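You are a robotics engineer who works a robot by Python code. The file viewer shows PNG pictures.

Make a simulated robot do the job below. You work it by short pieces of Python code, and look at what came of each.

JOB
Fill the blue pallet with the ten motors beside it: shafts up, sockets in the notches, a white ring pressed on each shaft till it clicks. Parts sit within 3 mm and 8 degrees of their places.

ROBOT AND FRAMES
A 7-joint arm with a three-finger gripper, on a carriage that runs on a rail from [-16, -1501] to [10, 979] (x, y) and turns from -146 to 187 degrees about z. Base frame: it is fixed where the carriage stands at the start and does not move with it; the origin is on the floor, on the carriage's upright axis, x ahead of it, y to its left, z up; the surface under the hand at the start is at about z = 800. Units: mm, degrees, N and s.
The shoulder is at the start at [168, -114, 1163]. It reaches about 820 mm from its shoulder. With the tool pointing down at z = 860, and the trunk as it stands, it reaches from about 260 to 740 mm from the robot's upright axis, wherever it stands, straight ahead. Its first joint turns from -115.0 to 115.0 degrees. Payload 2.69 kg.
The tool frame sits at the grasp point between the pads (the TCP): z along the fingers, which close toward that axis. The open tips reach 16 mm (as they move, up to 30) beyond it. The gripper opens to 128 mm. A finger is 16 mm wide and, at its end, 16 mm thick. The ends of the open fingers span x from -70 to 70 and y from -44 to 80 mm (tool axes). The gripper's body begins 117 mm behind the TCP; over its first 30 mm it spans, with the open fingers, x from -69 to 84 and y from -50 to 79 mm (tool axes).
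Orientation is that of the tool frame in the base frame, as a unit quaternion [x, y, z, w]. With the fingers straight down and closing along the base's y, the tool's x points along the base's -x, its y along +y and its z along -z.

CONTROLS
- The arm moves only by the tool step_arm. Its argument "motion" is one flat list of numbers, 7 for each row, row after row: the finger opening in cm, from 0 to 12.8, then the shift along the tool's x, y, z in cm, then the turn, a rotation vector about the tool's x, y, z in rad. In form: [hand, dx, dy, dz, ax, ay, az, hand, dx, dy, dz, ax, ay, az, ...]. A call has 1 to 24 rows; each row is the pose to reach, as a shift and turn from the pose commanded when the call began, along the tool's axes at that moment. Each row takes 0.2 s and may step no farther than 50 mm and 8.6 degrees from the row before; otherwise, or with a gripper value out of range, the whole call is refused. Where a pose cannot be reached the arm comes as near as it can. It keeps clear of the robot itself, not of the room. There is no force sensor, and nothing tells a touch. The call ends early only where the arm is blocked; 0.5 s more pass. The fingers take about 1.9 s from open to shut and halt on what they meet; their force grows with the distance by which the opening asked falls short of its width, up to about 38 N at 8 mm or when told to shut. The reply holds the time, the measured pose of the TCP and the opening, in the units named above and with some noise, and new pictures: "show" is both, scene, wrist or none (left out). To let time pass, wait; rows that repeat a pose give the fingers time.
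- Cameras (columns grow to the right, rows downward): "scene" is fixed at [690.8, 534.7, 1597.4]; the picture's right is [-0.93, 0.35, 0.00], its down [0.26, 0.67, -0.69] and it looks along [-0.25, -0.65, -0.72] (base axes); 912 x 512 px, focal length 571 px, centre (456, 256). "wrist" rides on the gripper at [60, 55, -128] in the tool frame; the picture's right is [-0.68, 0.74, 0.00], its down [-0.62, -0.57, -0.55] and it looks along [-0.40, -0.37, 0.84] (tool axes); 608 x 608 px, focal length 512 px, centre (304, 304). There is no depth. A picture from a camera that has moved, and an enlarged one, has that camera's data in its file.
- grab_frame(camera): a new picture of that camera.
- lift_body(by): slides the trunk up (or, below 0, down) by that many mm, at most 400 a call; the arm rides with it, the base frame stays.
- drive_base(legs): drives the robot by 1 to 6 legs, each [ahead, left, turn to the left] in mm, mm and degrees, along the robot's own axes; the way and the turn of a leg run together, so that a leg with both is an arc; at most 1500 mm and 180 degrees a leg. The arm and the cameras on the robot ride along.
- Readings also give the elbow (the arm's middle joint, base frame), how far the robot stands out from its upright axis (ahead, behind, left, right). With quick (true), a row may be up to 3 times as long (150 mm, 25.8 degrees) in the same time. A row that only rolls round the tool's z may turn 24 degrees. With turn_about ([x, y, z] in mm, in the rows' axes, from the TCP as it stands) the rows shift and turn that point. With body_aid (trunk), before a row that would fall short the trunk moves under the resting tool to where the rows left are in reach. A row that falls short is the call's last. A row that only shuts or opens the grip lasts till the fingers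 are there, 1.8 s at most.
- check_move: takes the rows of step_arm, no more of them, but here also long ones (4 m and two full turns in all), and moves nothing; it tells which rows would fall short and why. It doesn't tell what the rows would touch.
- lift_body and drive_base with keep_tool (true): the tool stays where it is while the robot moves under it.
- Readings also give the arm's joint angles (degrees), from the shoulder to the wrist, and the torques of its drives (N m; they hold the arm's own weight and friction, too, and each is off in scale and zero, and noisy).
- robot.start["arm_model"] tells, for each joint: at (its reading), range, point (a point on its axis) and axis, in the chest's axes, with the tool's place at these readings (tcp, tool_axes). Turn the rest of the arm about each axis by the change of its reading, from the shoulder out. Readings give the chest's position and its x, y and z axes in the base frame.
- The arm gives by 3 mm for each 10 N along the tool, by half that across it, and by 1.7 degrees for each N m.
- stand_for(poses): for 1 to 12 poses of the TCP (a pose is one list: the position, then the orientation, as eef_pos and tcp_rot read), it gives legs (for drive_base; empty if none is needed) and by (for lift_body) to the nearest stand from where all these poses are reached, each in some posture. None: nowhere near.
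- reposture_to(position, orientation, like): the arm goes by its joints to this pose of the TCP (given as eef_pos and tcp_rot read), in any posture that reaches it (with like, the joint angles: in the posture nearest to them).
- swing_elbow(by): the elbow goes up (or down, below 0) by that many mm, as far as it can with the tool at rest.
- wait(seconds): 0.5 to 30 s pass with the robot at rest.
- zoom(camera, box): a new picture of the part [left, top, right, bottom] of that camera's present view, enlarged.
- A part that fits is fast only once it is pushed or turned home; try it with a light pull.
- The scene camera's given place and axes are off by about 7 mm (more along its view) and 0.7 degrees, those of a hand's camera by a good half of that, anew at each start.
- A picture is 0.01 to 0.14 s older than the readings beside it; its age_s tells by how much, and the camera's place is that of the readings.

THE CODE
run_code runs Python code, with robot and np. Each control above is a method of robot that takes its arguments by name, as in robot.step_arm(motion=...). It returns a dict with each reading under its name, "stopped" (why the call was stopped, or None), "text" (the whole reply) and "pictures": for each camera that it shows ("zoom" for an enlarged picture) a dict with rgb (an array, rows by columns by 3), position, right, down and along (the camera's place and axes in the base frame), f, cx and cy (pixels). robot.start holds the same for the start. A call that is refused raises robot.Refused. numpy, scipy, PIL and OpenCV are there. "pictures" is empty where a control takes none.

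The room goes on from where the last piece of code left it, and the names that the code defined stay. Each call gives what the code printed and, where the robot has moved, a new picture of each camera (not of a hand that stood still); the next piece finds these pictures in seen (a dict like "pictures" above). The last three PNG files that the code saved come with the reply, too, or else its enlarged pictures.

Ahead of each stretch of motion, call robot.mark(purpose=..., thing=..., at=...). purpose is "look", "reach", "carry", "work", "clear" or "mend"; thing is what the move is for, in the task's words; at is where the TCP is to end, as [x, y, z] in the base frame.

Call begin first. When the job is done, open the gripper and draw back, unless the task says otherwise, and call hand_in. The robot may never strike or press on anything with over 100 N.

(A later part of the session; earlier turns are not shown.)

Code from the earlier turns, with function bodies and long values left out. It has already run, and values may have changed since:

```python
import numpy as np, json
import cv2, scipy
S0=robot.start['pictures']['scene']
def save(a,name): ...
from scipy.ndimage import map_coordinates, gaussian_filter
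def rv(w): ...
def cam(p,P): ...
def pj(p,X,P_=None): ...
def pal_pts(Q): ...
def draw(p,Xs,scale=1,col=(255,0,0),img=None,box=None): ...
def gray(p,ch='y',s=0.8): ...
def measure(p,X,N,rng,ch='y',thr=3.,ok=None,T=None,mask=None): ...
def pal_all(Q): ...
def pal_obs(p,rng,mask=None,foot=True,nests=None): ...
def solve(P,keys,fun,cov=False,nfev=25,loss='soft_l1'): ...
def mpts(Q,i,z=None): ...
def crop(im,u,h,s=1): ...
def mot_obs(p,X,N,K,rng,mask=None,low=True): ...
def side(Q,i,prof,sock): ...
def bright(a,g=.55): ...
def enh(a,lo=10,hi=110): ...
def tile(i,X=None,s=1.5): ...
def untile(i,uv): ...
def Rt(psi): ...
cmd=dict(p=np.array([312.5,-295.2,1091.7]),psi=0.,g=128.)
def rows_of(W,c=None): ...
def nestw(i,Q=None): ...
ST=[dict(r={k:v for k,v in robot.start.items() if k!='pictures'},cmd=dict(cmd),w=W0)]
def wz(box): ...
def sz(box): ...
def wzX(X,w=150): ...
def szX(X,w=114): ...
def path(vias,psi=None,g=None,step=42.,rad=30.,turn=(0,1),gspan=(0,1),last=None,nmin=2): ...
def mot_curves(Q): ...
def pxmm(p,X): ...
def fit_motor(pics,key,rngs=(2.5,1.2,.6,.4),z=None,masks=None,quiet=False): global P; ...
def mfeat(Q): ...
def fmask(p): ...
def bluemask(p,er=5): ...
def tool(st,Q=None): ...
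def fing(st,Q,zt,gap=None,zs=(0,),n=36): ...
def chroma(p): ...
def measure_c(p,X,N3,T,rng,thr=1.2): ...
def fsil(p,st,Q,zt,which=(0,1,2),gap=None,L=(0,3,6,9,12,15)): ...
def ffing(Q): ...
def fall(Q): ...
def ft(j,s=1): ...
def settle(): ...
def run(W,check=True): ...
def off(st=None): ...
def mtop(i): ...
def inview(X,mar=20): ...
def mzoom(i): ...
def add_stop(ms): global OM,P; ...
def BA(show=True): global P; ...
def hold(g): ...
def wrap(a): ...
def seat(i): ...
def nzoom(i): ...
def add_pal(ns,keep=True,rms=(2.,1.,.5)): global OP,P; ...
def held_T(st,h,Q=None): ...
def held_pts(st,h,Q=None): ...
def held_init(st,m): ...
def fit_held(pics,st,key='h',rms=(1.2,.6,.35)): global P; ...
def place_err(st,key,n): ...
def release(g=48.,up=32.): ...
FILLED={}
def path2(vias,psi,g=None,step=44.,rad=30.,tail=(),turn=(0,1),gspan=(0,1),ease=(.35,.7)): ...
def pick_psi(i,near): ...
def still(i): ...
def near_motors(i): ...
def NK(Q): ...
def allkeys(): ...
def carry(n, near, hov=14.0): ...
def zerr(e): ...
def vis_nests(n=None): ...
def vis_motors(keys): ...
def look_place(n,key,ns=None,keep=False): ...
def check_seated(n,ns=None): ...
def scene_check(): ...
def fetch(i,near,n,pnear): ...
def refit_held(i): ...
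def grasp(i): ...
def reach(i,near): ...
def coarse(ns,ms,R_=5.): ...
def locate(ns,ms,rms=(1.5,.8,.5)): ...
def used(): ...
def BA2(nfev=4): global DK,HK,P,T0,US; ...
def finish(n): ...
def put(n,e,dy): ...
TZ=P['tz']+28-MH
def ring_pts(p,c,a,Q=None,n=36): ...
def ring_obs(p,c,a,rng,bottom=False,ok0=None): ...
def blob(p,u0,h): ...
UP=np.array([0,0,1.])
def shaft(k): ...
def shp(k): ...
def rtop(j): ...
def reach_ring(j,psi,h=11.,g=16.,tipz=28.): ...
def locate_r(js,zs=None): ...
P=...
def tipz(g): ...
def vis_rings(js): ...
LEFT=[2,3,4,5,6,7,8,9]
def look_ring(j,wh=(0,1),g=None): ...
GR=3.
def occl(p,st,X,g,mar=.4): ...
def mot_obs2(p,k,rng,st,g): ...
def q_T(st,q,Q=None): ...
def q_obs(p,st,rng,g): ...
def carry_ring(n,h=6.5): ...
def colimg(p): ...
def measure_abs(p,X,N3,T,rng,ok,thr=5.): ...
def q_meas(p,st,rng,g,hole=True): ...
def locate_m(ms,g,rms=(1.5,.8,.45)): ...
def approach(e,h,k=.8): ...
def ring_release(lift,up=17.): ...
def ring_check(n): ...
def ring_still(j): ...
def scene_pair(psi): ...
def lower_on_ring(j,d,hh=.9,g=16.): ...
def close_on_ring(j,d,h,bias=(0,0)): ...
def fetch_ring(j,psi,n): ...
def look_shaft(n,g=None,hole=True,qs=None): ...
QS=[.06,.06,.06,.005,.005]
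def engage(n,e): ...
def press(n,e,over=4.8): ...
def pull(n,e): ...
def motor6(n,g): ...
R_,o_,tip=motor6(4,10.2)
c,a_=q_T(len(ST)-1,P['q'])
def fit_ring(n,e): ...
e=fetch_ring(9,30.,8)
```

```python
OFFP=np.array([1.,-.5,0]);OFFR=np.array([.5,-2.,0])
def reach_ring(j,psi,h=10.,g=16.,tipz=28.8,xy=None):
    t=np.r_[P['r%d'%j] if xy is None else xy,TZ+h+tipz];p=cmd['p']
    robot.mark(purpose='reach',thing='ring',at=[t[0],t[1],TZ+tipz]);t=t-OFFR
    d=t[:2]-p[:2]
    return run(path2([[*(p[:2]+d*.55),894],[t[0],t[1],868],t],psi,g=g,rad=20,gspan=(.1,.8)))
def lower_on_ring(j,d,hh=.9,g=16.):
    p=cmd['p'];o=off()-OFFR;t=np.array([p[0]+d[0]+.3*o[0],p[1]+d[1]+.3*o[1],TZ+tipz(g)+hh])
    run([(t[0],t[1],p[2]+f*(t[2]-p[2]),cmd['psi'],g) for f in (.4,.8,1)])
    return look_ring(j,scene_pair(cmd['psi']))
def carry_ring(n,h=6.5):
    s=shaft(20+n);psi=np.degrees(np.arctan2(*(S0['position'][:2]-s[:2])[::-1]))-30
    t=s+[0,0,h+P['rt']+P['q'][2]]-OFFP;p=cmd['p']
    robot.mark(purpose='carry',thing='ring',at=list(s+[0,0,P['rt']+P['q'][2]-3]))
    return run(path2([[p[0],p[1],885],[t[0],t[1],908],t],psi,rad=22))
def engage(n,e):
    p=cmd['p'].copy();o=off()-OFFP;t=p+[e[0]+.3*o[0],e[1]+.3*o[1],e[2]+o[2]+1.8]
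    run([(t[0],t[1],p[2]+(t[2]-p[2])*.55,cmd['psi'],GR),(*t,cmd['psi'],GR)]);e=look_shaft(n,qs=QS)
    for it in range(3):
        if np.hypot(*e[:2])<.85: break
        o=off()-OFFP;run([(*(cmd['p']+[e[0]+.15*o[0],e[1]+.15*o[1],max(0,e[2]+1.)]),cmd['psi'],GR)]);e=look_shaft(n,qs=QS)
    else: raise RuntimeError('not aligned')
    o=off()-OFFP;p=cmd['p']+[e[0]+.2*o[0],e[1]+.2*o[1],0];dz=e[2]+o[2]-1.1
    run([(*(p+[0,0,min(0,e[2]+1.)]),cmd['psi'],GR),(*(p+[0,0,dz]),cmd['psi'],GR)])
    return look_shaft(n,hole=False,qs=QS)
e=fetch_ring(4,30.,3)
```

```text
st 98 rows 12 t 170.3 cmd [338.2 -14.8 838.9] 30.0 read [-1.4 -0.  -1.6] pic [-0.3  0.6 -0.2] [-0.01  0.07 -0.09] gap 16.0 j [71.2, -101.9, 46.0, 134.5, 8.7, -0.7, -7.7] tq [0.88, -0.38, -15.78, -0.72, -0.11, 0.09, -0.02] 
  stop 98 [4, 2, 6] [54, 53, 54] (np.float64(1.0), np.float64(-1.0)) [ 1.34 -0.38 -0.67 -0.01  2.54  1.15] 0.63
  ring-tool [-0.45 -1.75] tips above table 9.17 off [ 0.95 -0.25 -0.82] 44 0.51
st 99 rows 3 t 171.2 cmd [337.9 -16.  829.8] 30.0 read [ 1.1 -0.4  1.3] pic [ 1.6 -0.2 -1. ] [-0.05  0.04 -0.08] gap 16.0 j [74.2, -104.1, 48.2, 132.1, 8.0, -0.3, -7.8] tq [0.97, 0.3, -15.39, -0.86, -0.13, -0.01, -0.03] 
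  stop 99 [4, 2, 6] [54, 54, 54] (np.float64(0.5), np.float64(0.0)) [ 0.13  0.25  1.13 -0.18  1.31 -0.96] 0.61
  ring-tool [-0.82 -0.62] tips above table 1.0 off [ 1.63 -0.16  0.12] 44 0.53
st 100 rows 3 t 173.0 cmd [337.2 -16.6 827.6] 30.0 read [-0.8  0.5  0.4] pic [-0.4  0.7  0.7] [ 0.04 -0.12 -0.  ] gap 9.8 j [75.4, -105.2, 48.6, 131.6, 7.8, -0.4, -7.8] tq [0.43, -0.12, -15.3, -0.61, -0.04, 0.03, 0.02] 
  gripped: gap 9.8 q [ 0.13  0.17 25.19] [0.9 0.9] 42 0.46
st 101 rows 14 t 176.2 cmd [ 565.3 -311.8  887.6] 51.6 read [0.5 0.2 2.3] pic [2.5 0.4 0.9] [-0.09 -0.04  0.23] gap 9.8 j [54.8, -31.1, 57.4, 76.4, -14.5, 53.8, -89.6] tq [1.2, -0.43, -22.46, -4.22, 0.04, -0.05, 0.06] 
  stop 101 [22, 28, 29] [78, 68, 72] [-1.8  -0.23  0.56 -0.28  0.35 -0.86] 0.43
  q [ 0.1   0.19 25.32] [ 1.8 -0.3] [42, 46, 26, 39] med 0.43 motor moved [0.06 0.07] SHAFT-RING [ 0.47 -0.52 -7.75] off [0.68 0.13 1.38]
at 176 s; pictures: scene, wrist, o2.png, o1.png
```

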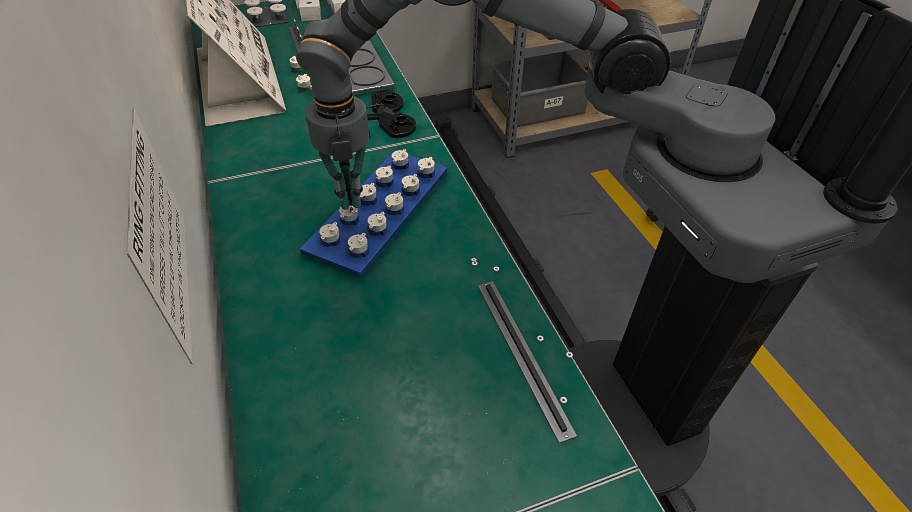

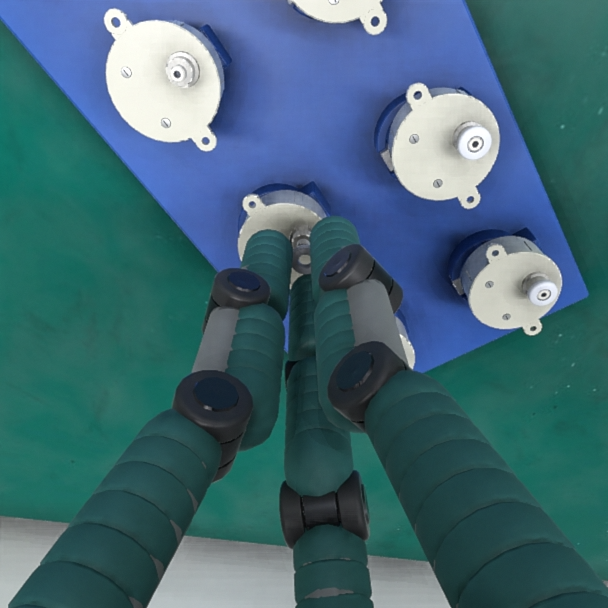

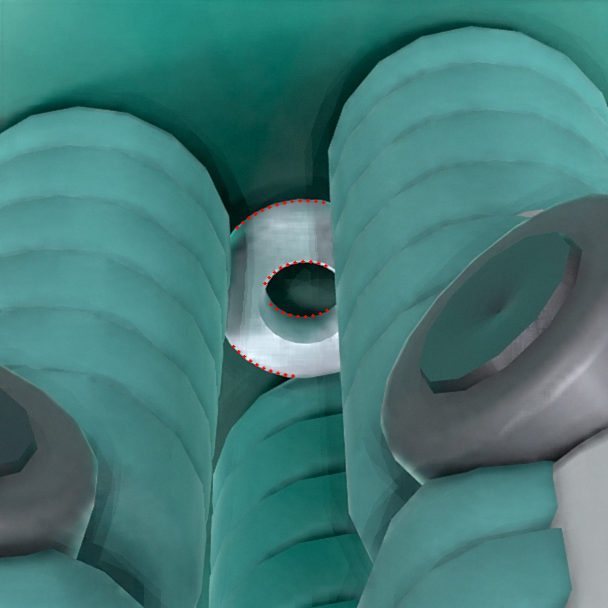

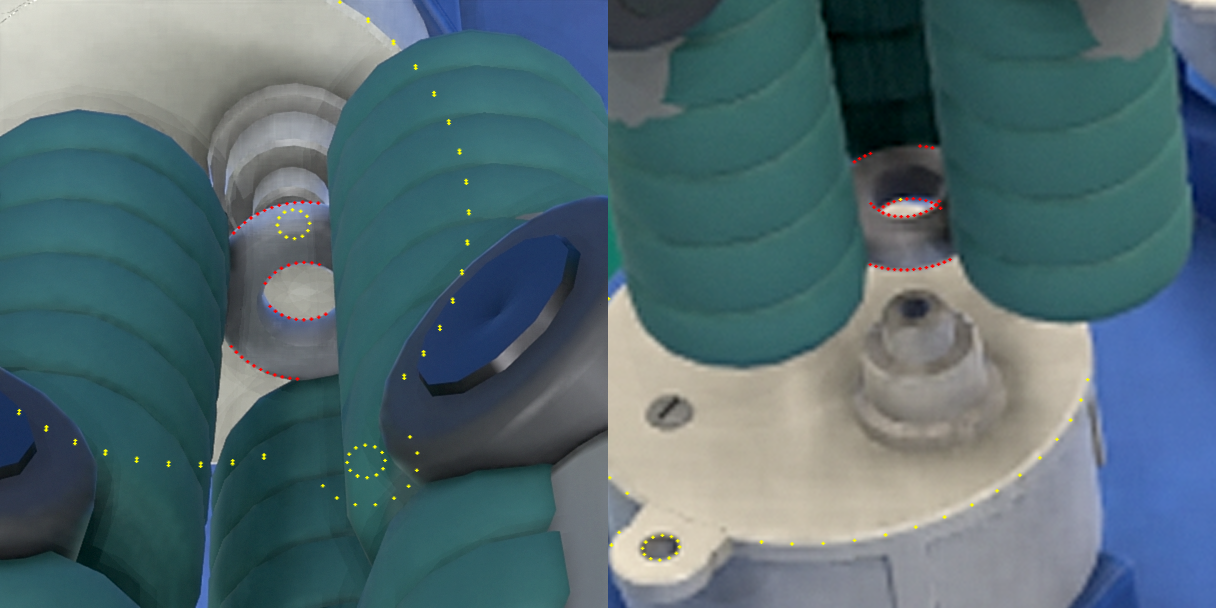

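```python
fit_ring(3,e)
OFFR=np.array([.7,-1.,0])
e=fetch_ring(6,30.,7)
```

```text
st 102 rows 2 t 177.0 cmd [ 565.7 -312.1  883.1] 51.6 read [0.2 0.3 1.6] pic [0.7 0.3 1.4] [-0.16 -0.04  0.2 ] gap 9.8 j [54.8, -31.1, 58.0, 76.4, -14.2, 53.1, -89.4] tq [0.98, -0.4, -22.34, -4.19, 0.03, -0.01, 0.03] 
  stop 102 [22, 28, 29] [78, 69, 72] [-0.58 -0.1  -0.31  0.23 -0.34 -1.74] 0.41
  q [ 0.07  0.22 25.32] [ 1.9 -0. ] [41, 44, 24, 36] med 0.44 motor moved [0.02 0.01] SHAFT-RING [ 0.69 -0.38 -2.93] off [0.1  0.31 1.13]
st 103 rows 2 t 177.6 cmd [ 566.2 -312.3  880.2] 51.6 read [-0.   0.7 -0.6] pic [-0.2  1.4  0.2] [-0.08  0.03  0.11] gap 9.8 j [54.7, -30.9, 58.6, 76.1, -14.1, 52.8, -89.4] tq [1.07, -0.47, -22.53, -4.18, 0.05, -0.01, 0.05] 
  stop 103 [22, 28, 29] [78, 69, 72] [ 0.32 -1.21  0.15  0.33 -0.42 -0.07] 0.41
  q [ 0.12  0.16 25.32] [2.  0.1] [22, 19, 24, 33] med 0.42 motor moved [-0.01 -0.11] SHAFT-RING [ 0.12 -0.14  0.68] off [0.18 0.25 0.42]
st 104 rows 3 t 178.5 cmd [ 566.3 -312.5  873.5] 51.6 read [0.6 0.7 5.2] pic [ 0.8 -0.7  5. ] [-0.22 -0.06  0.05] gap 9.8 j [54.5, -30.7, 59.2, 75.6, -14.1, 52.6, -89.4] tq [-0.47, 0.11, -17.37, -3.58, -0.11, -0.48, 0.0] 
  stop 104 [22, 28, 29] [78, 69, 72] [-0.55  0.56 -0.39  1.13 -1.76 -0.28] 0.4
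  q [ 0.15  0.09 25.4 ] [ 2.  -0.2] [24, 15, 23, 31] med 0.43 motor moved [0.12 0.15] SHAFT-RING [-0.2   0.26  3.13] off [0.37 0.22 4.7 ]
st 105 rows 2 t 179.3 cmd [ 566.3 -312.5  880.8] 51.6 read [-0.8 -0.3 -0. ] pic [ 1.2 -1.4 -1.8] [-0.25 -0.03  0.18] gap 9.8 j [54.6, -30.7, 58.6, 75.9, -14.1, 52.8, -89.6] tq [0.14, -0.18, -22.56, -4.21, -0.06, 0.07, 0.03] 
  stop 105 [22, 28, 29] [79, 69, 72] [-1.45  0.22  1.39  0.91 -1.5  -2.49] 0.41
  motor 3 shift [-0.49 -1.17  1.83] rot [0.73 0.18 0.06] tip shift [-0.47 -1.28  1.92] [31, 33] 0.41 off [-0.15 -0.9  -0.32]
  PULL: hand rose 2.28 tip rose 1.92 ring top - tip [ 0.02 -0.01  0.03]
st 106 rows 4 t 180.8 cmd [ 566.3 -312.5  894.9] 51.6 read [-1.3 -0.4 -0.2] pic [-0.7 -0.8  0.6] [-0.1  -0.03  0.14] gap 15.9 j [54.5, -30.5, 56.5, 76.4, -14.7, 54.8, -90.2] tq [-0.17, 0.28, -21.47, -4.63, -0.15, 0.13, -0.02] 
  stop 106 [22, 28, 29] [78, 69, 72] [-0.23 -0.32 -0.15  0.28 -0.39 -0.6 ] 0.41
  motor 3 shift [-0.13 -1.27 -0.19] rot [ 0.09 -0.01 -0.4 ] tip shift [-0.09 -1.25 -0.18] [42, 62] 0.43 off [-0.87 -1.07  0.4 ]
RING 3 top - tip [0.01 0.   0.08] [92, 98] 0.85
st 107 rows 14 t 183.9 cmd [340.5  59.9 838.9] 30.0 read [-0.5  0.5  0.6] pic [0.1 0.1 0.3] [ 0.22 -0.05  0.02] gap 15.9 j [59.6, -103.6, 46.2, 130.6, 1.5, 3.5, 10.8] tq [0.93, -0.42, -15.72, -1.25, 0.05, -0.07, -0.02] 
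  stop 107 [6, 7] [54, 52] (np.float64(1.0), np.float64(-1.0)) [ 0.96 -0.81  0.04 -0.    0.72 -1.28] 0.49
  ring-tool [-0.31 -0.2 ] tips above table 10.39 off [ 1.01 -0.8   0.41] 45 0.4
st 108 rows 3 t 184.8 cmd [340.3  59.8 829.8] 30.0 read [-0.4  0.8  0.7] pic [0.  1.1 0.2] [0.26 0.05 0.01] gap 15.9 j [60.5, -104.5, 48.3, 129.5, 3.3, 2.5, 9.5] tq [0.89, -0.43, -15.61, -1.09, 0.05, -0.05, 0.0] 
  stop 108 [6, 7] [54, 53] (np.float64(1.0), np.float64(-1.5)) [ 0.93 -1.22  0.28  0.1   0.78 -1.19] 0.52
  ring-tool [ 0.01 -0.64] tips above table 1.35 off [ 0.91 -0.22  0.48] 46 0.4
st 109 rows 3 t 186.3 cmd [340.3  59.2 827.6] 30.0 read [-0.4 -0.4  0.5] pic [-0.4 -0.5  0.6] [0.14 0.06 0.04] gap 9.9 j [60.7, -104.5, 48.7, 129.3, 3.4, 2.2, 9.3] tq [0.3, -0.03, -16.1, -0.61, -0.04, -0.03, 0.02] 
  gripped: gap 9.9 q [ 0.37  0.03 25.17] [0.5 0.5] 45 0.51
st 110 rows 14 t 189.5 cmd [ 473.5 -310.3  887.6] 45.7 read [ 1.  -0.3 -0.9] pic [ 1.5  0.3 -0.8] [-0.13  0.14  0.05] gap 9.9 j [72.5, -49.1, 49.0, 96.4, -10.7, 40.3, -79.2] tq [0.92, -0.49, -20.1, -3.35, 0.05, -0.03, 0.04] 
  stop 110 [21, 22, 26] [59, 38, 81] [-0.35  0.39  0.13  1.33  2.41 -1.18] 0.28
  q [ 0.24 -0.05 25.25] [1.1 0.6] [44, 39, 25, 35] med 0.35 motor moved [-0.03 -0.06] SHAFT-RING [-0.2  -0.57 -5.93] off [ 1.32  0.38 -0.5 ]
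at 190 s; pictures: scene, wrist, o3.png, o2.png, o1.png
```

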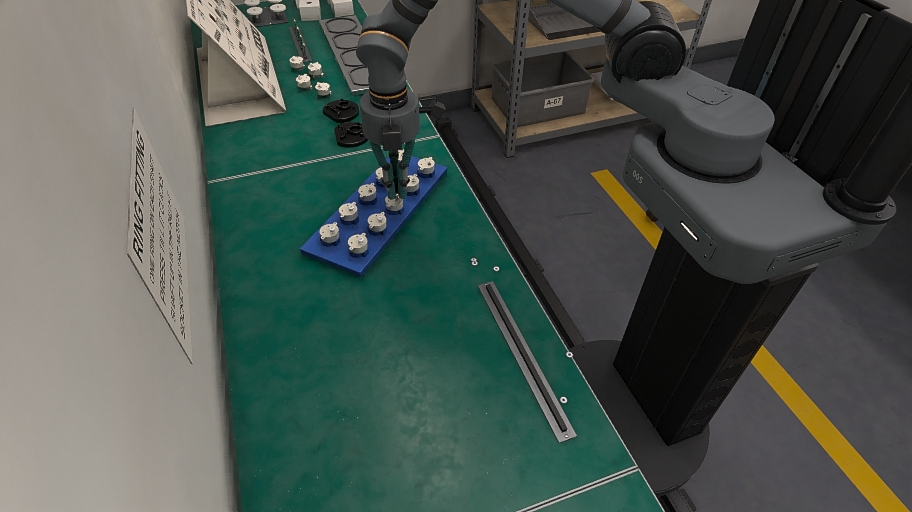

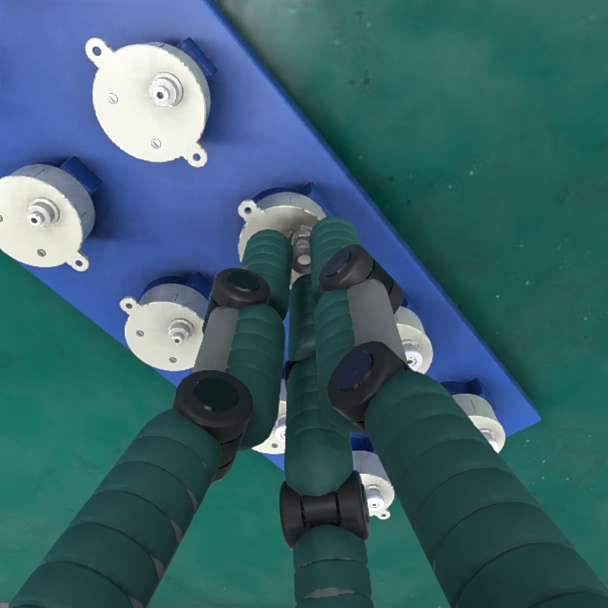

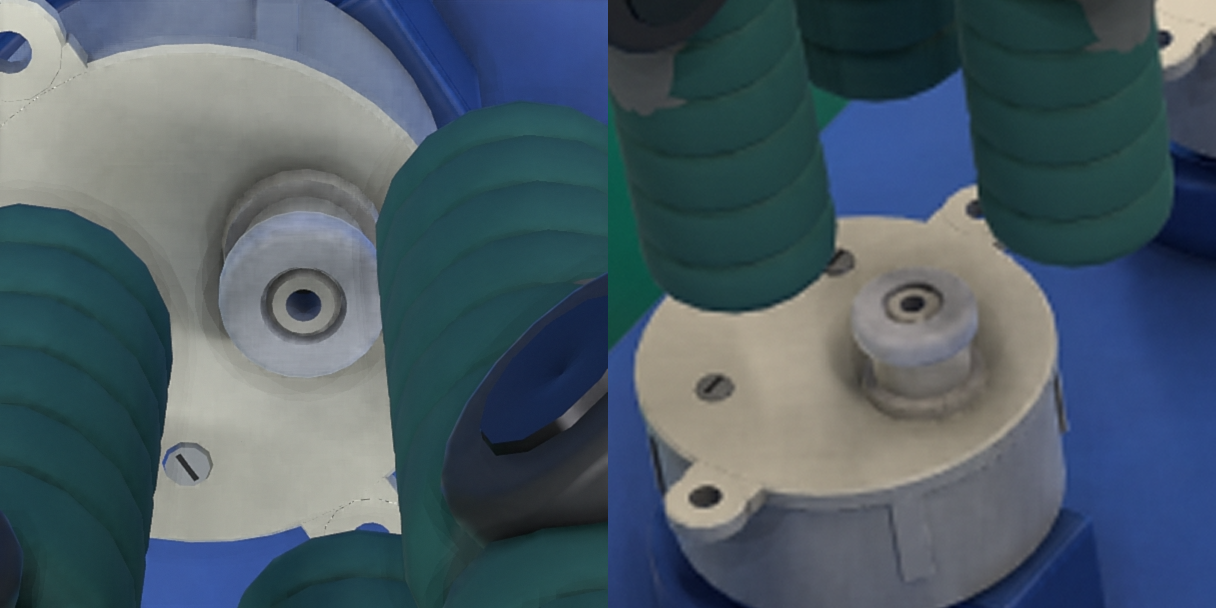

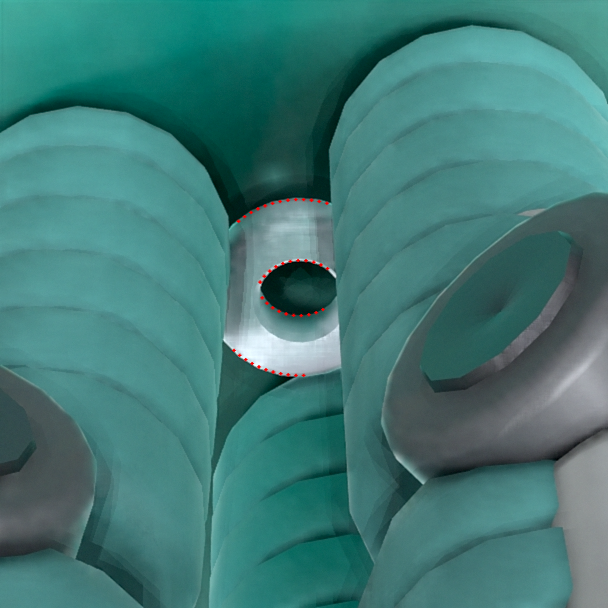

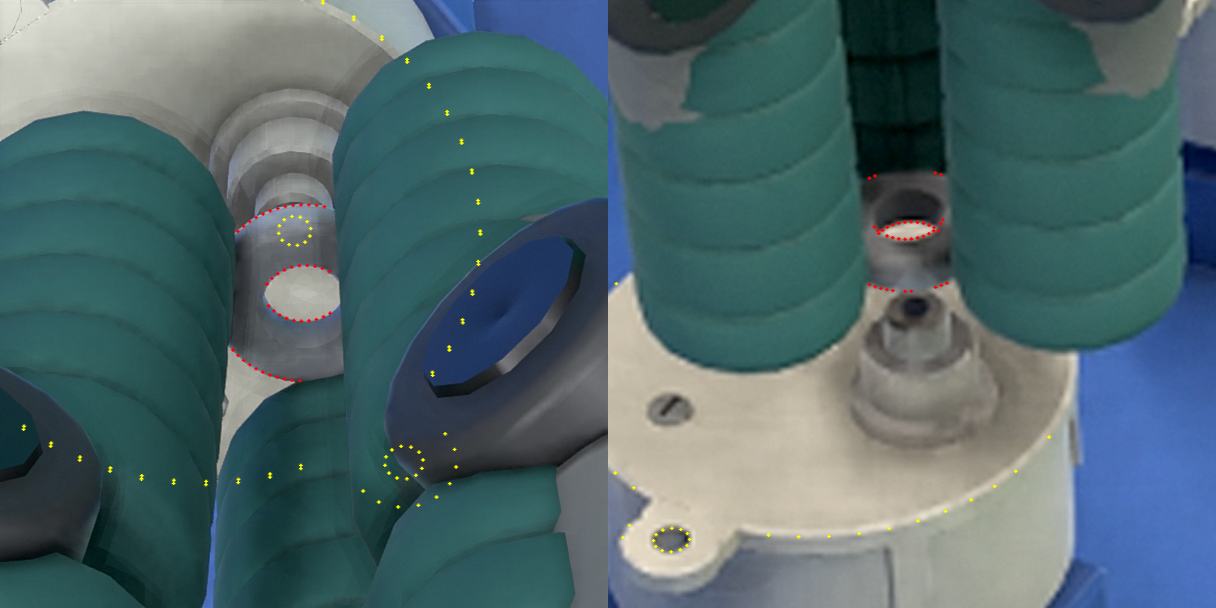

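```python
fit_ring(7,e)
e=fetch_ring(2,30.,2)
```

```text
st 111 rows 2 t 190.2 cmd [ 473.4 -310.6  883. ] 45.7 read [ 1.  -0.1  0.7] pic [2.1 0.4 0.1] [-0.    0.11  0.06] gap 9.9 j [72.7, -49.1, 49.5, 96.5, -10.5, 39.6, -79.2] tq [0.99, -0.16, -19.4, -3.25, 0.04, -0.02, 0.01] 
  stop 111 [21, 22, 26] [59, 36, 81] [-1.45  0.12  0.16  1.19  3.56 -0.33] 0.3
  q [ 0.2  -0.04 25.27] [1.  0.5] [43, 39, 23, 33] med 0.46 motor moved [0.02 0.09] SHAFT-RING [ 0.29  0.1  -2.07] off [0.91 0.06 0.29]
st 112 rows 2 t 191.0 cmd [ 473.7 -310.4  880.1] 45.7 read [ 1.8  0.3 -2.8] pic [ 0.4  0.7 -0.7] [-0.1   0.19  0.06] gap 9.9 j [72.6, -49.2, 50.1, 96.4, -10.4, 39.0, -78.9] tq [1.0, -0.47, -19.52, -3.28, 0.03, -0.03, 0.01] 
  stop 112 [21, 22, 26] [56, 38, 81] [ 0.19  0.12 -0.08  2.9   2.75 -1.75] 0.3
  q [ 0.24 -0.04 25.29] [1.1 0.5] [23, 17, 23, 31] med 0.32 motor moved [0.02 0.28] SHAFT-RING [ 0.08 -0.16  1.74] off [ 1.    0.51 -0.61]
st 113 rows 3 t 191.7 cmd [ 473.7 -310.6  873.5] 45.7 read [0.7 0.1 4.3] pic [ 0.9 -1.5  5.9] [-0.25 -0.02 -0.1 ] gap 9.9 j [72.5, -48.9, 50.5, 96.1, -10.3, 38.7, -79.0] tq [-0.33, 0.01, -13.37, -2.33, 0.02, -0.28, 0.03] 
  stop 113 [21, 22, 26] [57, 36, 81] [ 0.19  1.26 -1.33  1.33  0.51 -0.72] 0.3
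  q [ 0.22 -0.12 25.44] [1.  0.3] [22, 16, 23, 33] med 0.39 motor moved [ 0.32 -0.46] SHAFT-RING [-0.09  0.26  3.07] off [ 1.28 -0.19  4.83]
st 114 rows 2 t 192.5 cmd [ 473.7 -310.6  880.9] 45.7 read [-0.5  0.9  0.6] pic [0.6 0.2 0.4] [-0.09  0.12 -0.  ] gap 9.9 j [72.6, -49.0, 49.9, 96.6, -10.3, 39.0, -79.1] tq [0.58, -0.15, -19.59, -3.77, -0.03, 0.13, 0.01] 
  stop 114 [21, 22, 26] [57, 36, 81] [-0.64  0.08 -1.06  1.22  1.56 -0.51] 0.33
  motor 7 shift [-1.11  0.28  1.56] rot [ 0.82 -0.46  0.34] tip shift [-1.21  0.13  1.6 ] [31, 40] 0.36 off [ 0.07  0.14 -0.72]
  PULL: hand rose 1.88 tip rose 1.6 ring top - tip [0.06 0.   0.  ]
st 115 rows 4 t 193.9 cmd [ 473.7 -310.6  895. ] 45.7 read [ 0.5 -0.8 -0.1] pic [ 2.7 -1.3  0.6] [-0.01  0.13  0.04] gap 16.0 j [72.1, -48.3, 47.9, 96.5, -11.0, 41.5, -79.9] tq [-0.35, 0.13, -20.06, -4.04, -0.12, 0.13, 0.0] 
  stop 115 [21, 26] [63, 79] [-1.26  1.35 -1.13  0.56  4.02 -0.2 ] 0.33
  motor 7 shift [-0.42 -0.23 -0.26] rot [ 0.07  0.1  -0.2 ] tip shift [-0.38 -0.23 -0.24] [42, 61] 0.35 off [ 1.45 -0.51 -0.66]
RING 7 top - tip [ 0.02 -0.02  0.05] [91, 96] 0.69
st 116 rows 10 t 196.6 cmd [ 346.3 -109.6  838.9] 30.0 read [ 1.4  0.  -0.3] pic [ 1.6 -0.7  0.5] [-0.07 -0.18  0.19] gap 16.0 j [79.4, -89.2, 45.7, 135.2, 3.0, -1.2, -22.8] tq [0.94, -0.32, -15.48, -0.62, -0.13, 0.05, 0.05] 
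  stop 116 [2] [49] (np.float64(0.5), np.float64(0.0)) [ 1.02 -0.1  -1.49  0.   -0.02 -0.  ] 0.28
  ring-tool [-1.33 -0.29] tips above table 10.16 off [ 2.03 -0.71  0.17] 46 0.3
st 117 rows 3 t 197.8 cmd [ 345.3 -109.8  829.8] 30.0 read [-0.4 -0.7  0.3] pic [ 0.  -1.3  0.2] [-0.01 -0.19  0.1 ] gap 16.0 j [82.4, -92.1, 48.1, 133.0, 3.1, -1.3, -22.8] tq [0.14, -0.38, -15.27, -0.82, -0.12, 0.07, 0.03] 
  stop 117 [2] [52] (np.float64(1.5), np.float64(0.5)) [ 2.07  0.54 -1.73 -0.02 -0.11  0.  ] 0.35
  ring-tool [ 0.04 -0.14] tips above table 0.27 off [ 1.6  -0.66 -0.6 ] 46 0.38
st 118 rows 2 t 198.7 cmd [ 345.4 -110.   827.6] 30.0 read [ 1.1  1.  -0.3] pic [-0.3  0.1  0.8] [ 0.03 -0.16  0.13] gap 9.8 j [82.6, -92.5, 48.3, 132.8, 3.0, -1.5, -22.5] tq [0.15, -0.13, -15.37, -0.45, -0.04, 0.0, 0.04] 
  gripped: gap 9.8 q [-0.18 -0.28 25.17] [-0.4  0.2] 42 0.5
st 119 rows 12 t 201.5 cmd [ 515.9 -357.1  887.4] 49.0 read [ 0.6 -1.6 -0.7] pic [ 0.8 -2.1 -0.6] [ 0.08 -0.1  -0.2 ] gap 9.8 j [61.5, -31.4, 55.0, 82.0, -13.0, 49.9, -92.1] tq [1.14, -0.38, -21.85, -3.98, 0.04, -0.03, 0.05] 
  stop 119 [21, 27, 28, 29] [79, 69, 70, 54] [-0.33  0.79  0.45  0.41 -0.49 -0.46] 0.41
  q [-0.12 -0.34 25.23] [-0.1 -0.7] [39, 41, 25, 40] med 0.39 motor moved [-0.03  0.1 ] SHAFT-RING [ 0.02  0.88 -6.28] off [ 0.53 -1.24 -0.16]
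at 202 s; pictures: scene, wrist, o3.png, o2.png, o1.png
```

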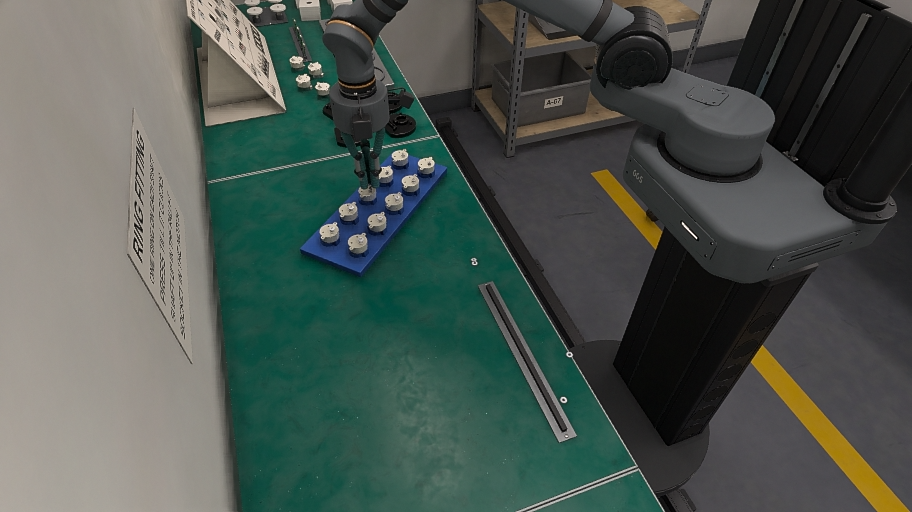

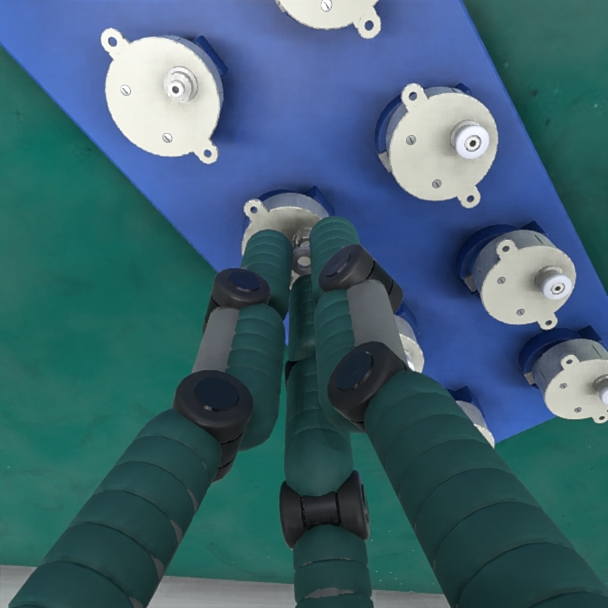

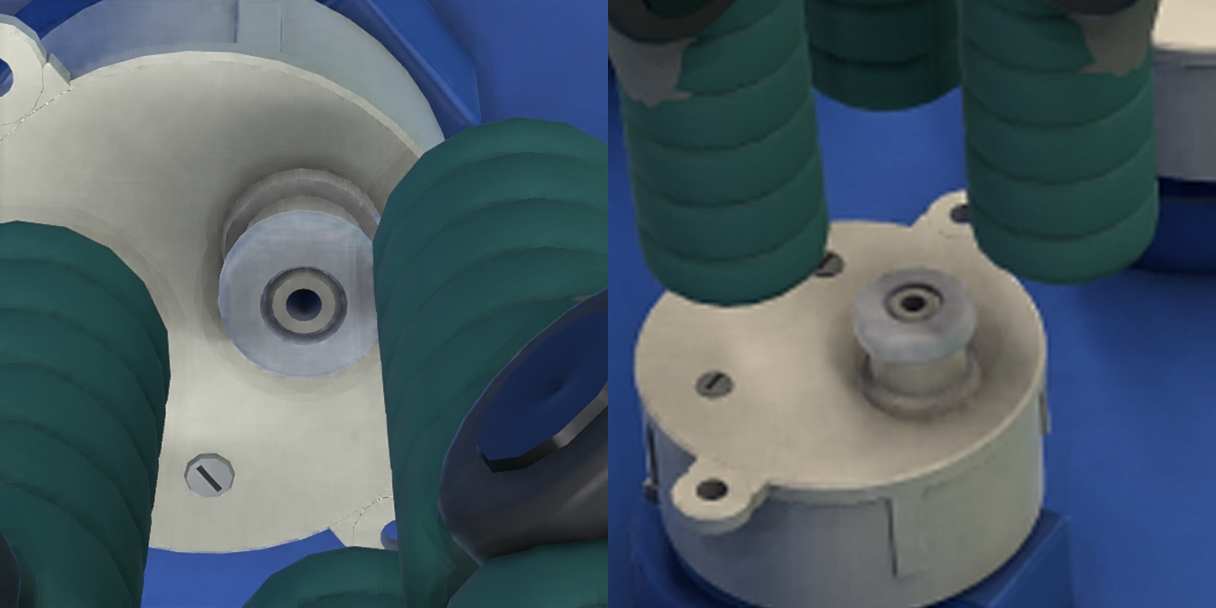

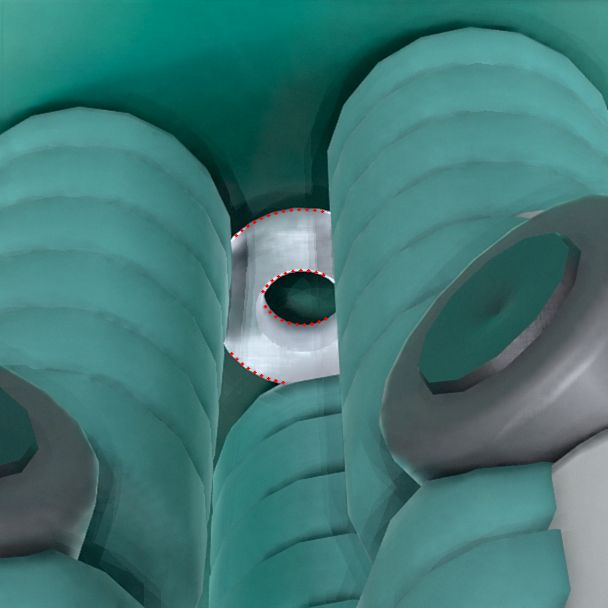

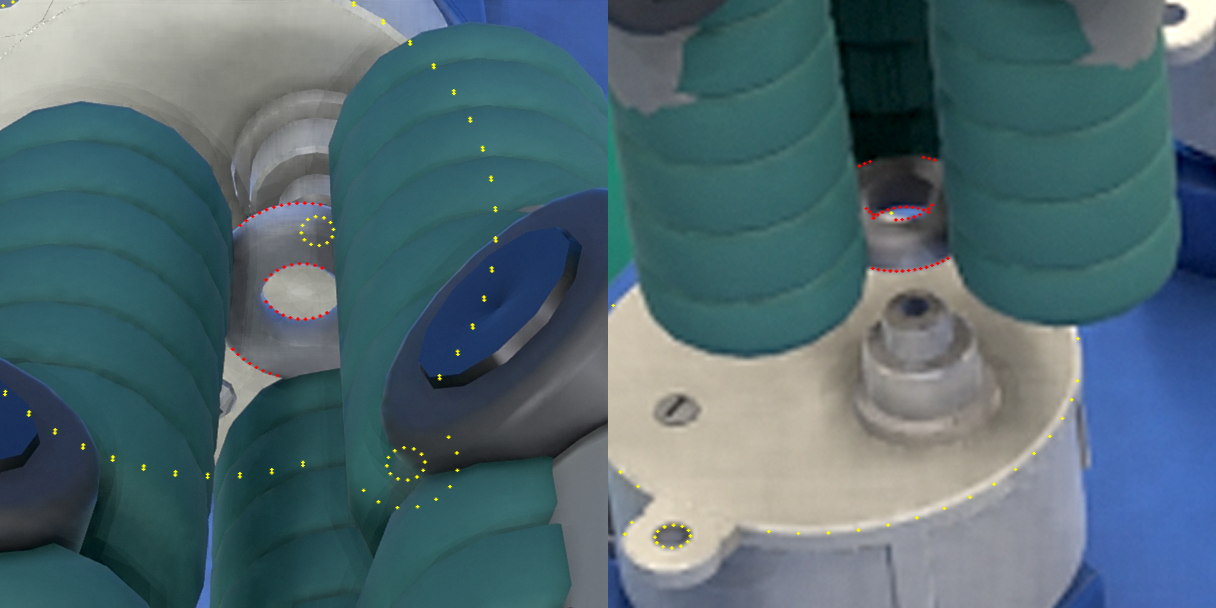

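```python
def refit_ring(j,rngs=(4,3,2)):
    p=szX(rtop(j),90)
    for rng in rngs:
        i,u,n=ring_obs(p,rtop(j),UP,rng,True)
        Q,r=solve(P,['r%d'%j],lambda Q:((pj(p,ring_pts(p,np.r_[Q['r%d'%j],TZ+Q['rt']],UP,Q)[0][i],Q)-u)*n).sum(1)/.5);P.update(Q)
    print('ring',j,P['r%d'%j].round(2),len(i),np.median(abs(r.fun)).round(2))
fit_ring(2,e)
refit_ring(7);refit_ring(8)
reach_ring(7,90.,xy=P['r7']+[.6,0]);d,h=look_ring(7,scene_pair(90.))
```

```text
st 120 rows 2 t 202.2 cmd [ 515.8 -356.5  882.8] 49.0 read [ 0.2 -1.   0. ] pic [ 0.9 -0.5  0. ] [ 0.13 -0.1  -0.31] gap 9.8 j [61.5, -31.5, 55.6, 82.1, -12.7, 49.1, -91.7] tq [0.81, -0.02, -21.88, -4.25, 0.03, 0.01, 0.0] 
  stop 120 [21, 27, 28, 29] [80, 69, 70, 48] [-0.29 -0.34 -0.41  0.08 -0.95  0.54] 0.42
  q [-0.15 -0.34 25.24] [-0.1 -0.5] [38, 38, 23, 37] med 0.45 motor moved [0.02 0.02] SHAFT-RING [ 0.12 -0.33 -1.37] off [ 0.58 -0.71 -0.41]
st 121 rows 2 t 202.9 cmd [ 515.8 -356.9  879.9] 49.0 read [-0.   0.1  1.4] pic [ 0.9 -0.4  0.4] [ 0.11 -0.12 -0.19] gap 9.8 j [61.5, -31.5, 55.9, 82.1, -12.6, 48.8, -91.7] tq [0.32, -0.06, -21.63, -4.31, 0.03, 0.01, 0.04] 
  stop 121 [21, 27, 28, 29] [80, 69, 70, 43] [-0.35 -0.36  0.21  0.52 -0.02 -1.13] 0.39
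  q [-0.15 -0.35 25.32] [ 0.1 -0.2] [19, 20, 23, 35] med 0.42 motor moved [ 0.01 -0.  ] SHAFT-RING [0.05 0.13 0.53] off [ 0.59 -0.77  0.65]
st 122 rows 3 t 203.7 cmd [ 515.9 -356.7  873.3] 49.0 read [ 0.8 -1.8  4.4] pic [ 0.7 -0.   5.6] [-0.03 -0.25 -0.31] gap 9.8 j [61.4, -31.5, 56.3, 82.0, -12.5, 48.1, -91.3] tq [-1.16, -0.49, -17.09, -2.78, 0.07, -0.18, 0.05] 
  stop 122 [21, 27, 28, 29] [80, 69, 70, 37] [-0.18 -0.78 -0.9   1.23 -0.33 -0.54] 0.41
  q [-0.07 -0.38 25.32] [ 0.  -0.4] [20, 15, 24, 33] med 0.42 motor moved [0.15 0.03] SHAFT-RING [-0.03  0.12  2.96] off [ 0.69 -0.72  4.79]
st 123 rows 2 t 204.4 cmd [ 515.9 -356.7  880.7] 49.0 read [-0.3  0.   0.3] pic [-0.3 -0.4  0.6] [ 0.05 -0.23 -0.32] gap 9.8 j [61.5, -31.5, 55.7, 82.4, -12.6, 48.6, -91.6] tq [0.81, -0.27, -21.37, -4.03, 0.06, 0.14, -0.01] 
  stop 123 [21, 27, 28, 29] [80, 69, 70, 46] [ 0.31 -0.33 -0.09  0.03 -1.17  0.76] 0.39
  motor 2 shift [-0.48  0.27  2.83] rot [ 0.96 -1.43  0.51] tip shift [-0.74  0.08  2.78] [30, 35] 0.42 off [-0.03 -0.55  0.47]
  PULL: hand rose 3.07 tip rose 2.78 ring top - tip [-0.03  0.01  0.12]
st 124 rows 4 t 205.9 cmd [ 515.9 -356.7  894.8] 49.0 read [-0.1 -0.4  0.9] pic [0.8 0.2 0.3] [ 0.13 -0.07 -0.19] gap 15.9 j [61.2, -31.1, 53.8, 82.6, -13.1, 50.7, -92.3] tq [0.3, -0.15, -21.76, -3.84, -0.08, 0.03, 0.04] 
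  stop 124 [21, 27, 28, 29] [79, 69, 70, 62] [-0.75 -0.86 -0.45  0.85 -0.05 -1.21] 0.42
  motor 2 shift [-0.25  0.2  -0.06] rot [0.04 0.02 1.71] tip shift [-0.41  0.03 -0.05] [41, 70] 0.43 off [ 0.16 -0.65 -0.15]
RING 2 top - tip [-0.01 -0.    0.1 ] [94, 98] 0.79
ring 7 [311.21 104.63] 54 0.34
ring 8 [359.58 174.47] 56 0.37
st 125 rows 16 t 209.6 cmd [311.1 105.6 838.9] 90.0 read [ 0.4 -0.7 -1.1] pic [-0.5 -0.8 -1.4] [ 0.17  0.02 -0.02] gap 15.9 j [54.2, -109.9, 46.3, 130.2, -1.3, 3.9, -35.0] tq [0.96, -0.08, -15.79, -0.77, 0.03, -0.06, -0.02] 
  stop 125 [7] [43] (np.float64(1.5), np.float64(0.0)) [ 2.21  0.31 -1.46  0.05  0.09 -0.01] 0.23
  ring-tool [-1.46 -0.24] tips above table 7.78 off [ 1.56 -0.76 -2.21] 31 0.42
at 210 s; pictures: scene, wrist, o2.png, o3.png, o1.png
```

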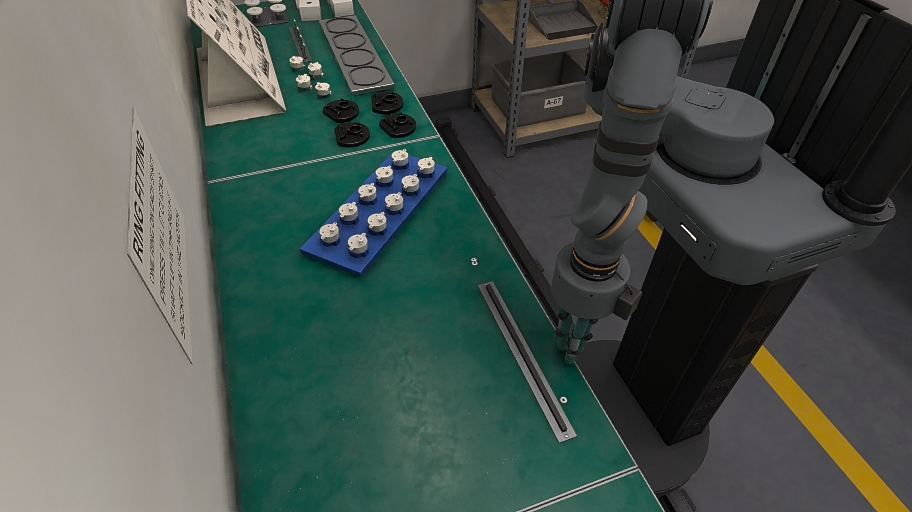

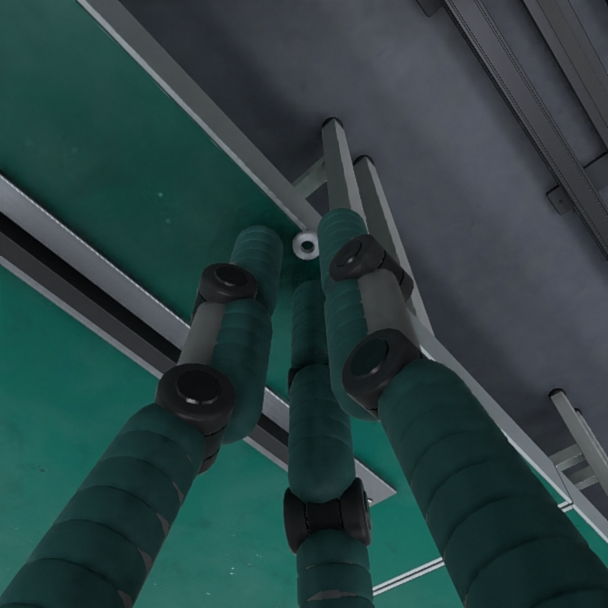

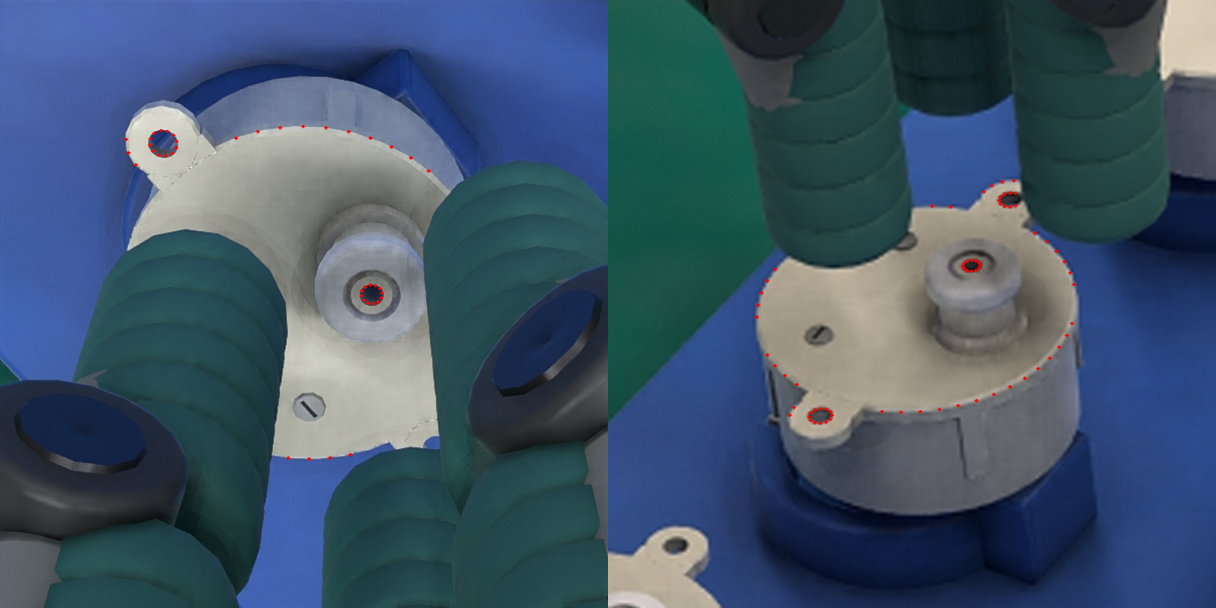

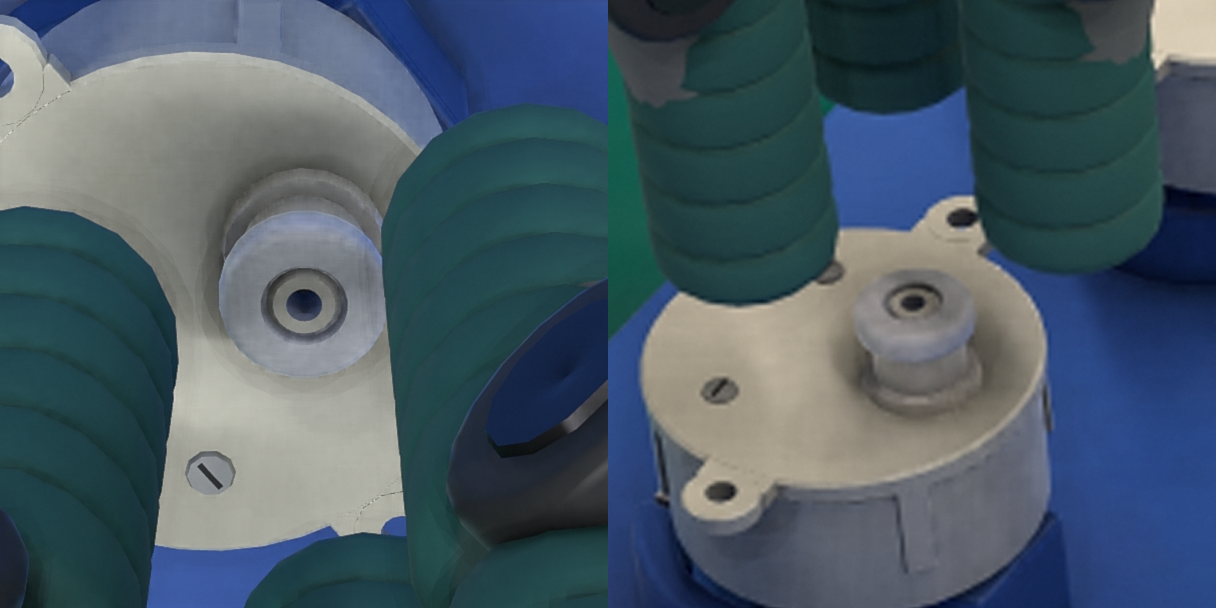

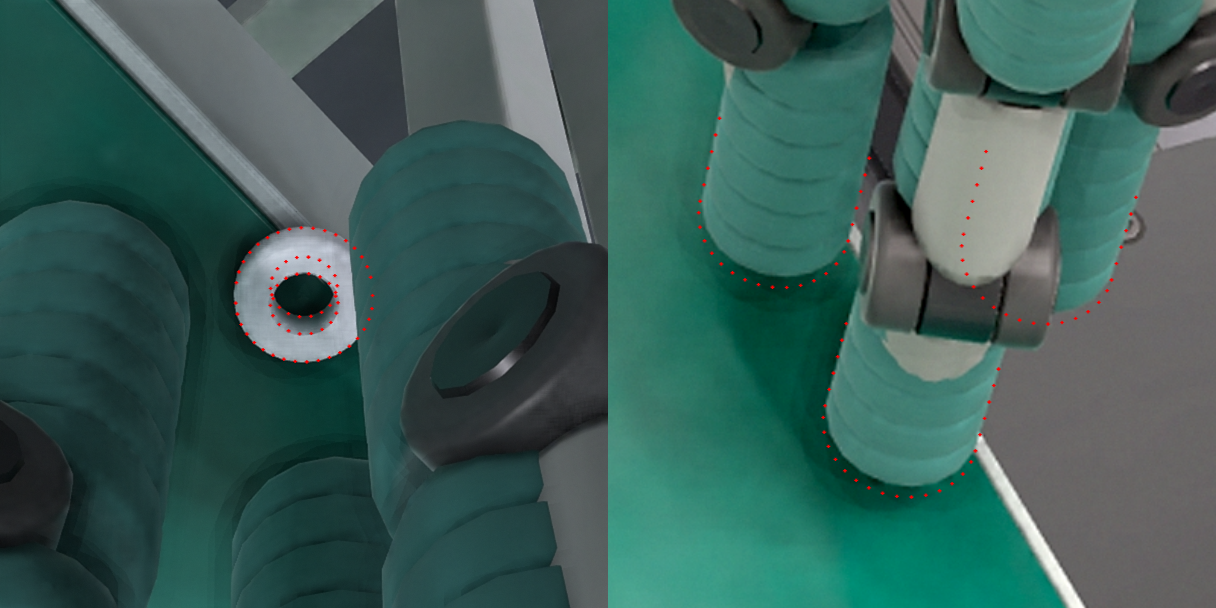

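```python
def look_ring(j,wh=(0,1),g=None,js=None):
    st=len(ST)-1;g=cmd['g']+.3 if g is None else g
    js=[j]+[k for k in vis_rings(LEFT) if k!=j] if js is None else js
    f0=locate_r(js);key='n%d'%st
    FS=szX(rtop(j)+[0,0,6],90);zt=tipz(g);v=cam(ST[-1]['w'],P)[1]-rtop(j);v/=np.linalg.norm(v);n0=P[key].copy();best=(-1,0);ch=chroma(FS)[...,:3]
    for t in np.arange(-3,3.6,.25):
        P[key]=n0+np.r_[v*t,0,0,0];X,N,T=fsil(FS,st,P,zt,wh,g,L=(0,3,6,9));a=pj(FS,X-.3*N);b=pj(FS,X+.3*N)
        s=np.clip(np.linalg.norm([map_coordinates(ch[...,k],a.T[::-1],order=1)-map_coordinates(ch[...,k],b.T[::-1],order=1) for k in range(3)],axis=0),0,25).sum()
        if s>best[0]: best=(s,t)
    P[key]=n0+np.r_[v*best[1],0,0,0]
    for rng in (3,2.5):
        i,u,n=measure_c(FS,*fsil(FS,st,P,zt,wh,g,L=(0,3,6,9)),rng)
        def f(Q): return np.concatenate([f0(Q),((pj(FS,fsil(FS,st,Q,zt,wh,g,L=(0,3,6,9))[0][i],Q)-u)*n).sum(1)/1.])
        Q,r=solve(P,[key],f);P.update(Q)
    R,o=tool(st);d=rtop(j)-o
    print('  t',best[1],'ring-tool',d[:2].round(2),'tips above table',round(o[2]-zt-TZ,2),'off',off().round(2),len(i),np.median(abs(r.fun)).round(2))
    a=wzX(rtop(j),130)
    save(np.hstack([draw(a,ring_pts(a,rtop(j),UP)[0]),crop(draw(FS,fsil(FS,st,P,zt,(0,1,2),g)[0],1.52,img=cv2.resize(enh(FS['rgb'],10,140),None,fx=1.52,fy=1.52)),(456,256),200,1.52)[:608,:608]]),'o1')
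    return d,o[2]-zt-TZ
d,h=look_ring(7,scene_pair(90.))
```

```text
stop 125 [7] [43] (np.float64(1.5), np.float64(0.0)) [ 2.2   0.3  -1.46  0.05  0.09 -0.01] 0.23
  t 2.0 ring-tool [-1.12  0.18] tips above table 8.85 off [ 1.22 -1.18 -1.14] 46 0.4
at 210 s; pictures: o1.png
```

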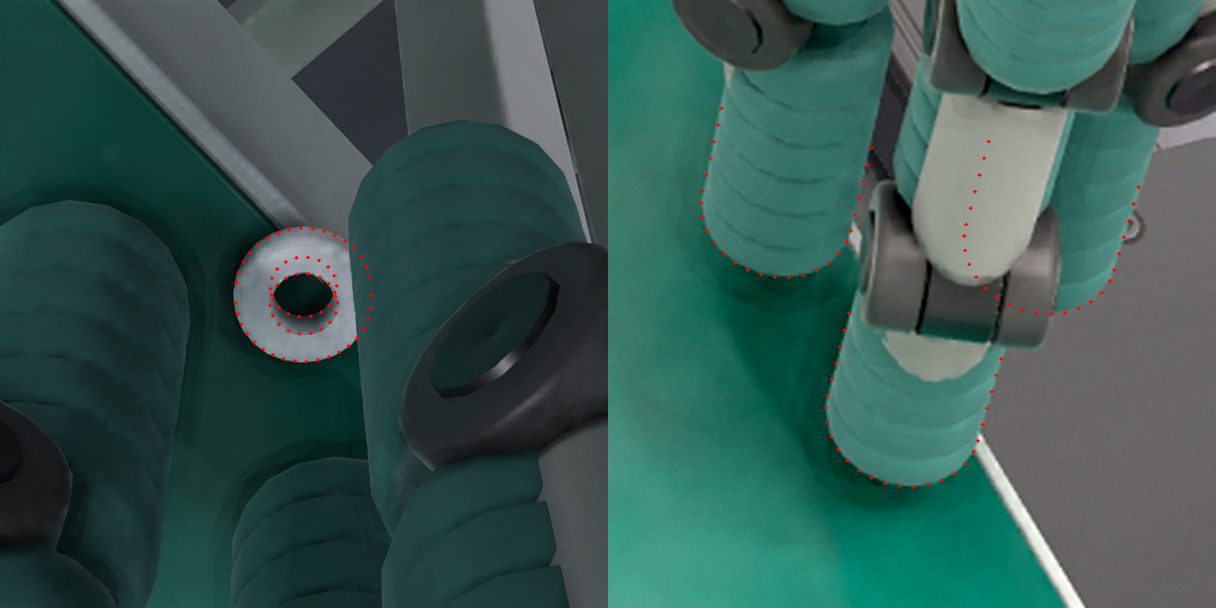

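```python
d,h=lower_on_ring(7,d+[.6,0,0])
assert np.hypot(*d[:2])<2
close_on_ring(7,d,h,bias=(.5,0))
```

```text
st 126 rows 3 t 210.4 cmd [310.7 105.8 829.8] 90.0 read [ 0.8 -0.6  0.7] pic [ 0.4 -1.3  1.1] [ 0.13 -0.14 -0.04] gap 15.9 j [54.4, -110.0, 47.9, 129.7, -1.0, 2.6, -34.7] tq [1.0, -0.17, -16.05, -0.91, -0.08, -0.03, 0.05] 
  stop 126 [7] [45] (np.float64(0.5), np.float64(-0.5)) [ 1.66  0.46 -2.19  0.04  0.07 -0.01] 0.27
  t 1.75 ring-tool [-1.02  0.37] tips above table 1.43 off [ 1.49 -1.49  0.56] 46 0.49
st 127 rows 3 t 211.9 cmd [310.3 106.1 827.6] 90.0 read [ 0.5 -0.7  0.4] pic [ 0.8 -0.4  1.3] [ 0.01 -0.04  0.01] gap 9.8 j [54.4, -110.1, 48.4, 129.5, -1.3, 2.3, -34.1] tq [-0.18, -0.03, -16.35, -0.53, 0.04, -0.03, -0.01] 
  gripped: gap 9.8 q [-0.   -0.26 25.19] [1.6 1.3] 40 0.47
at 212 s; pictures: scene, wrist, o1.png, o2.png
```

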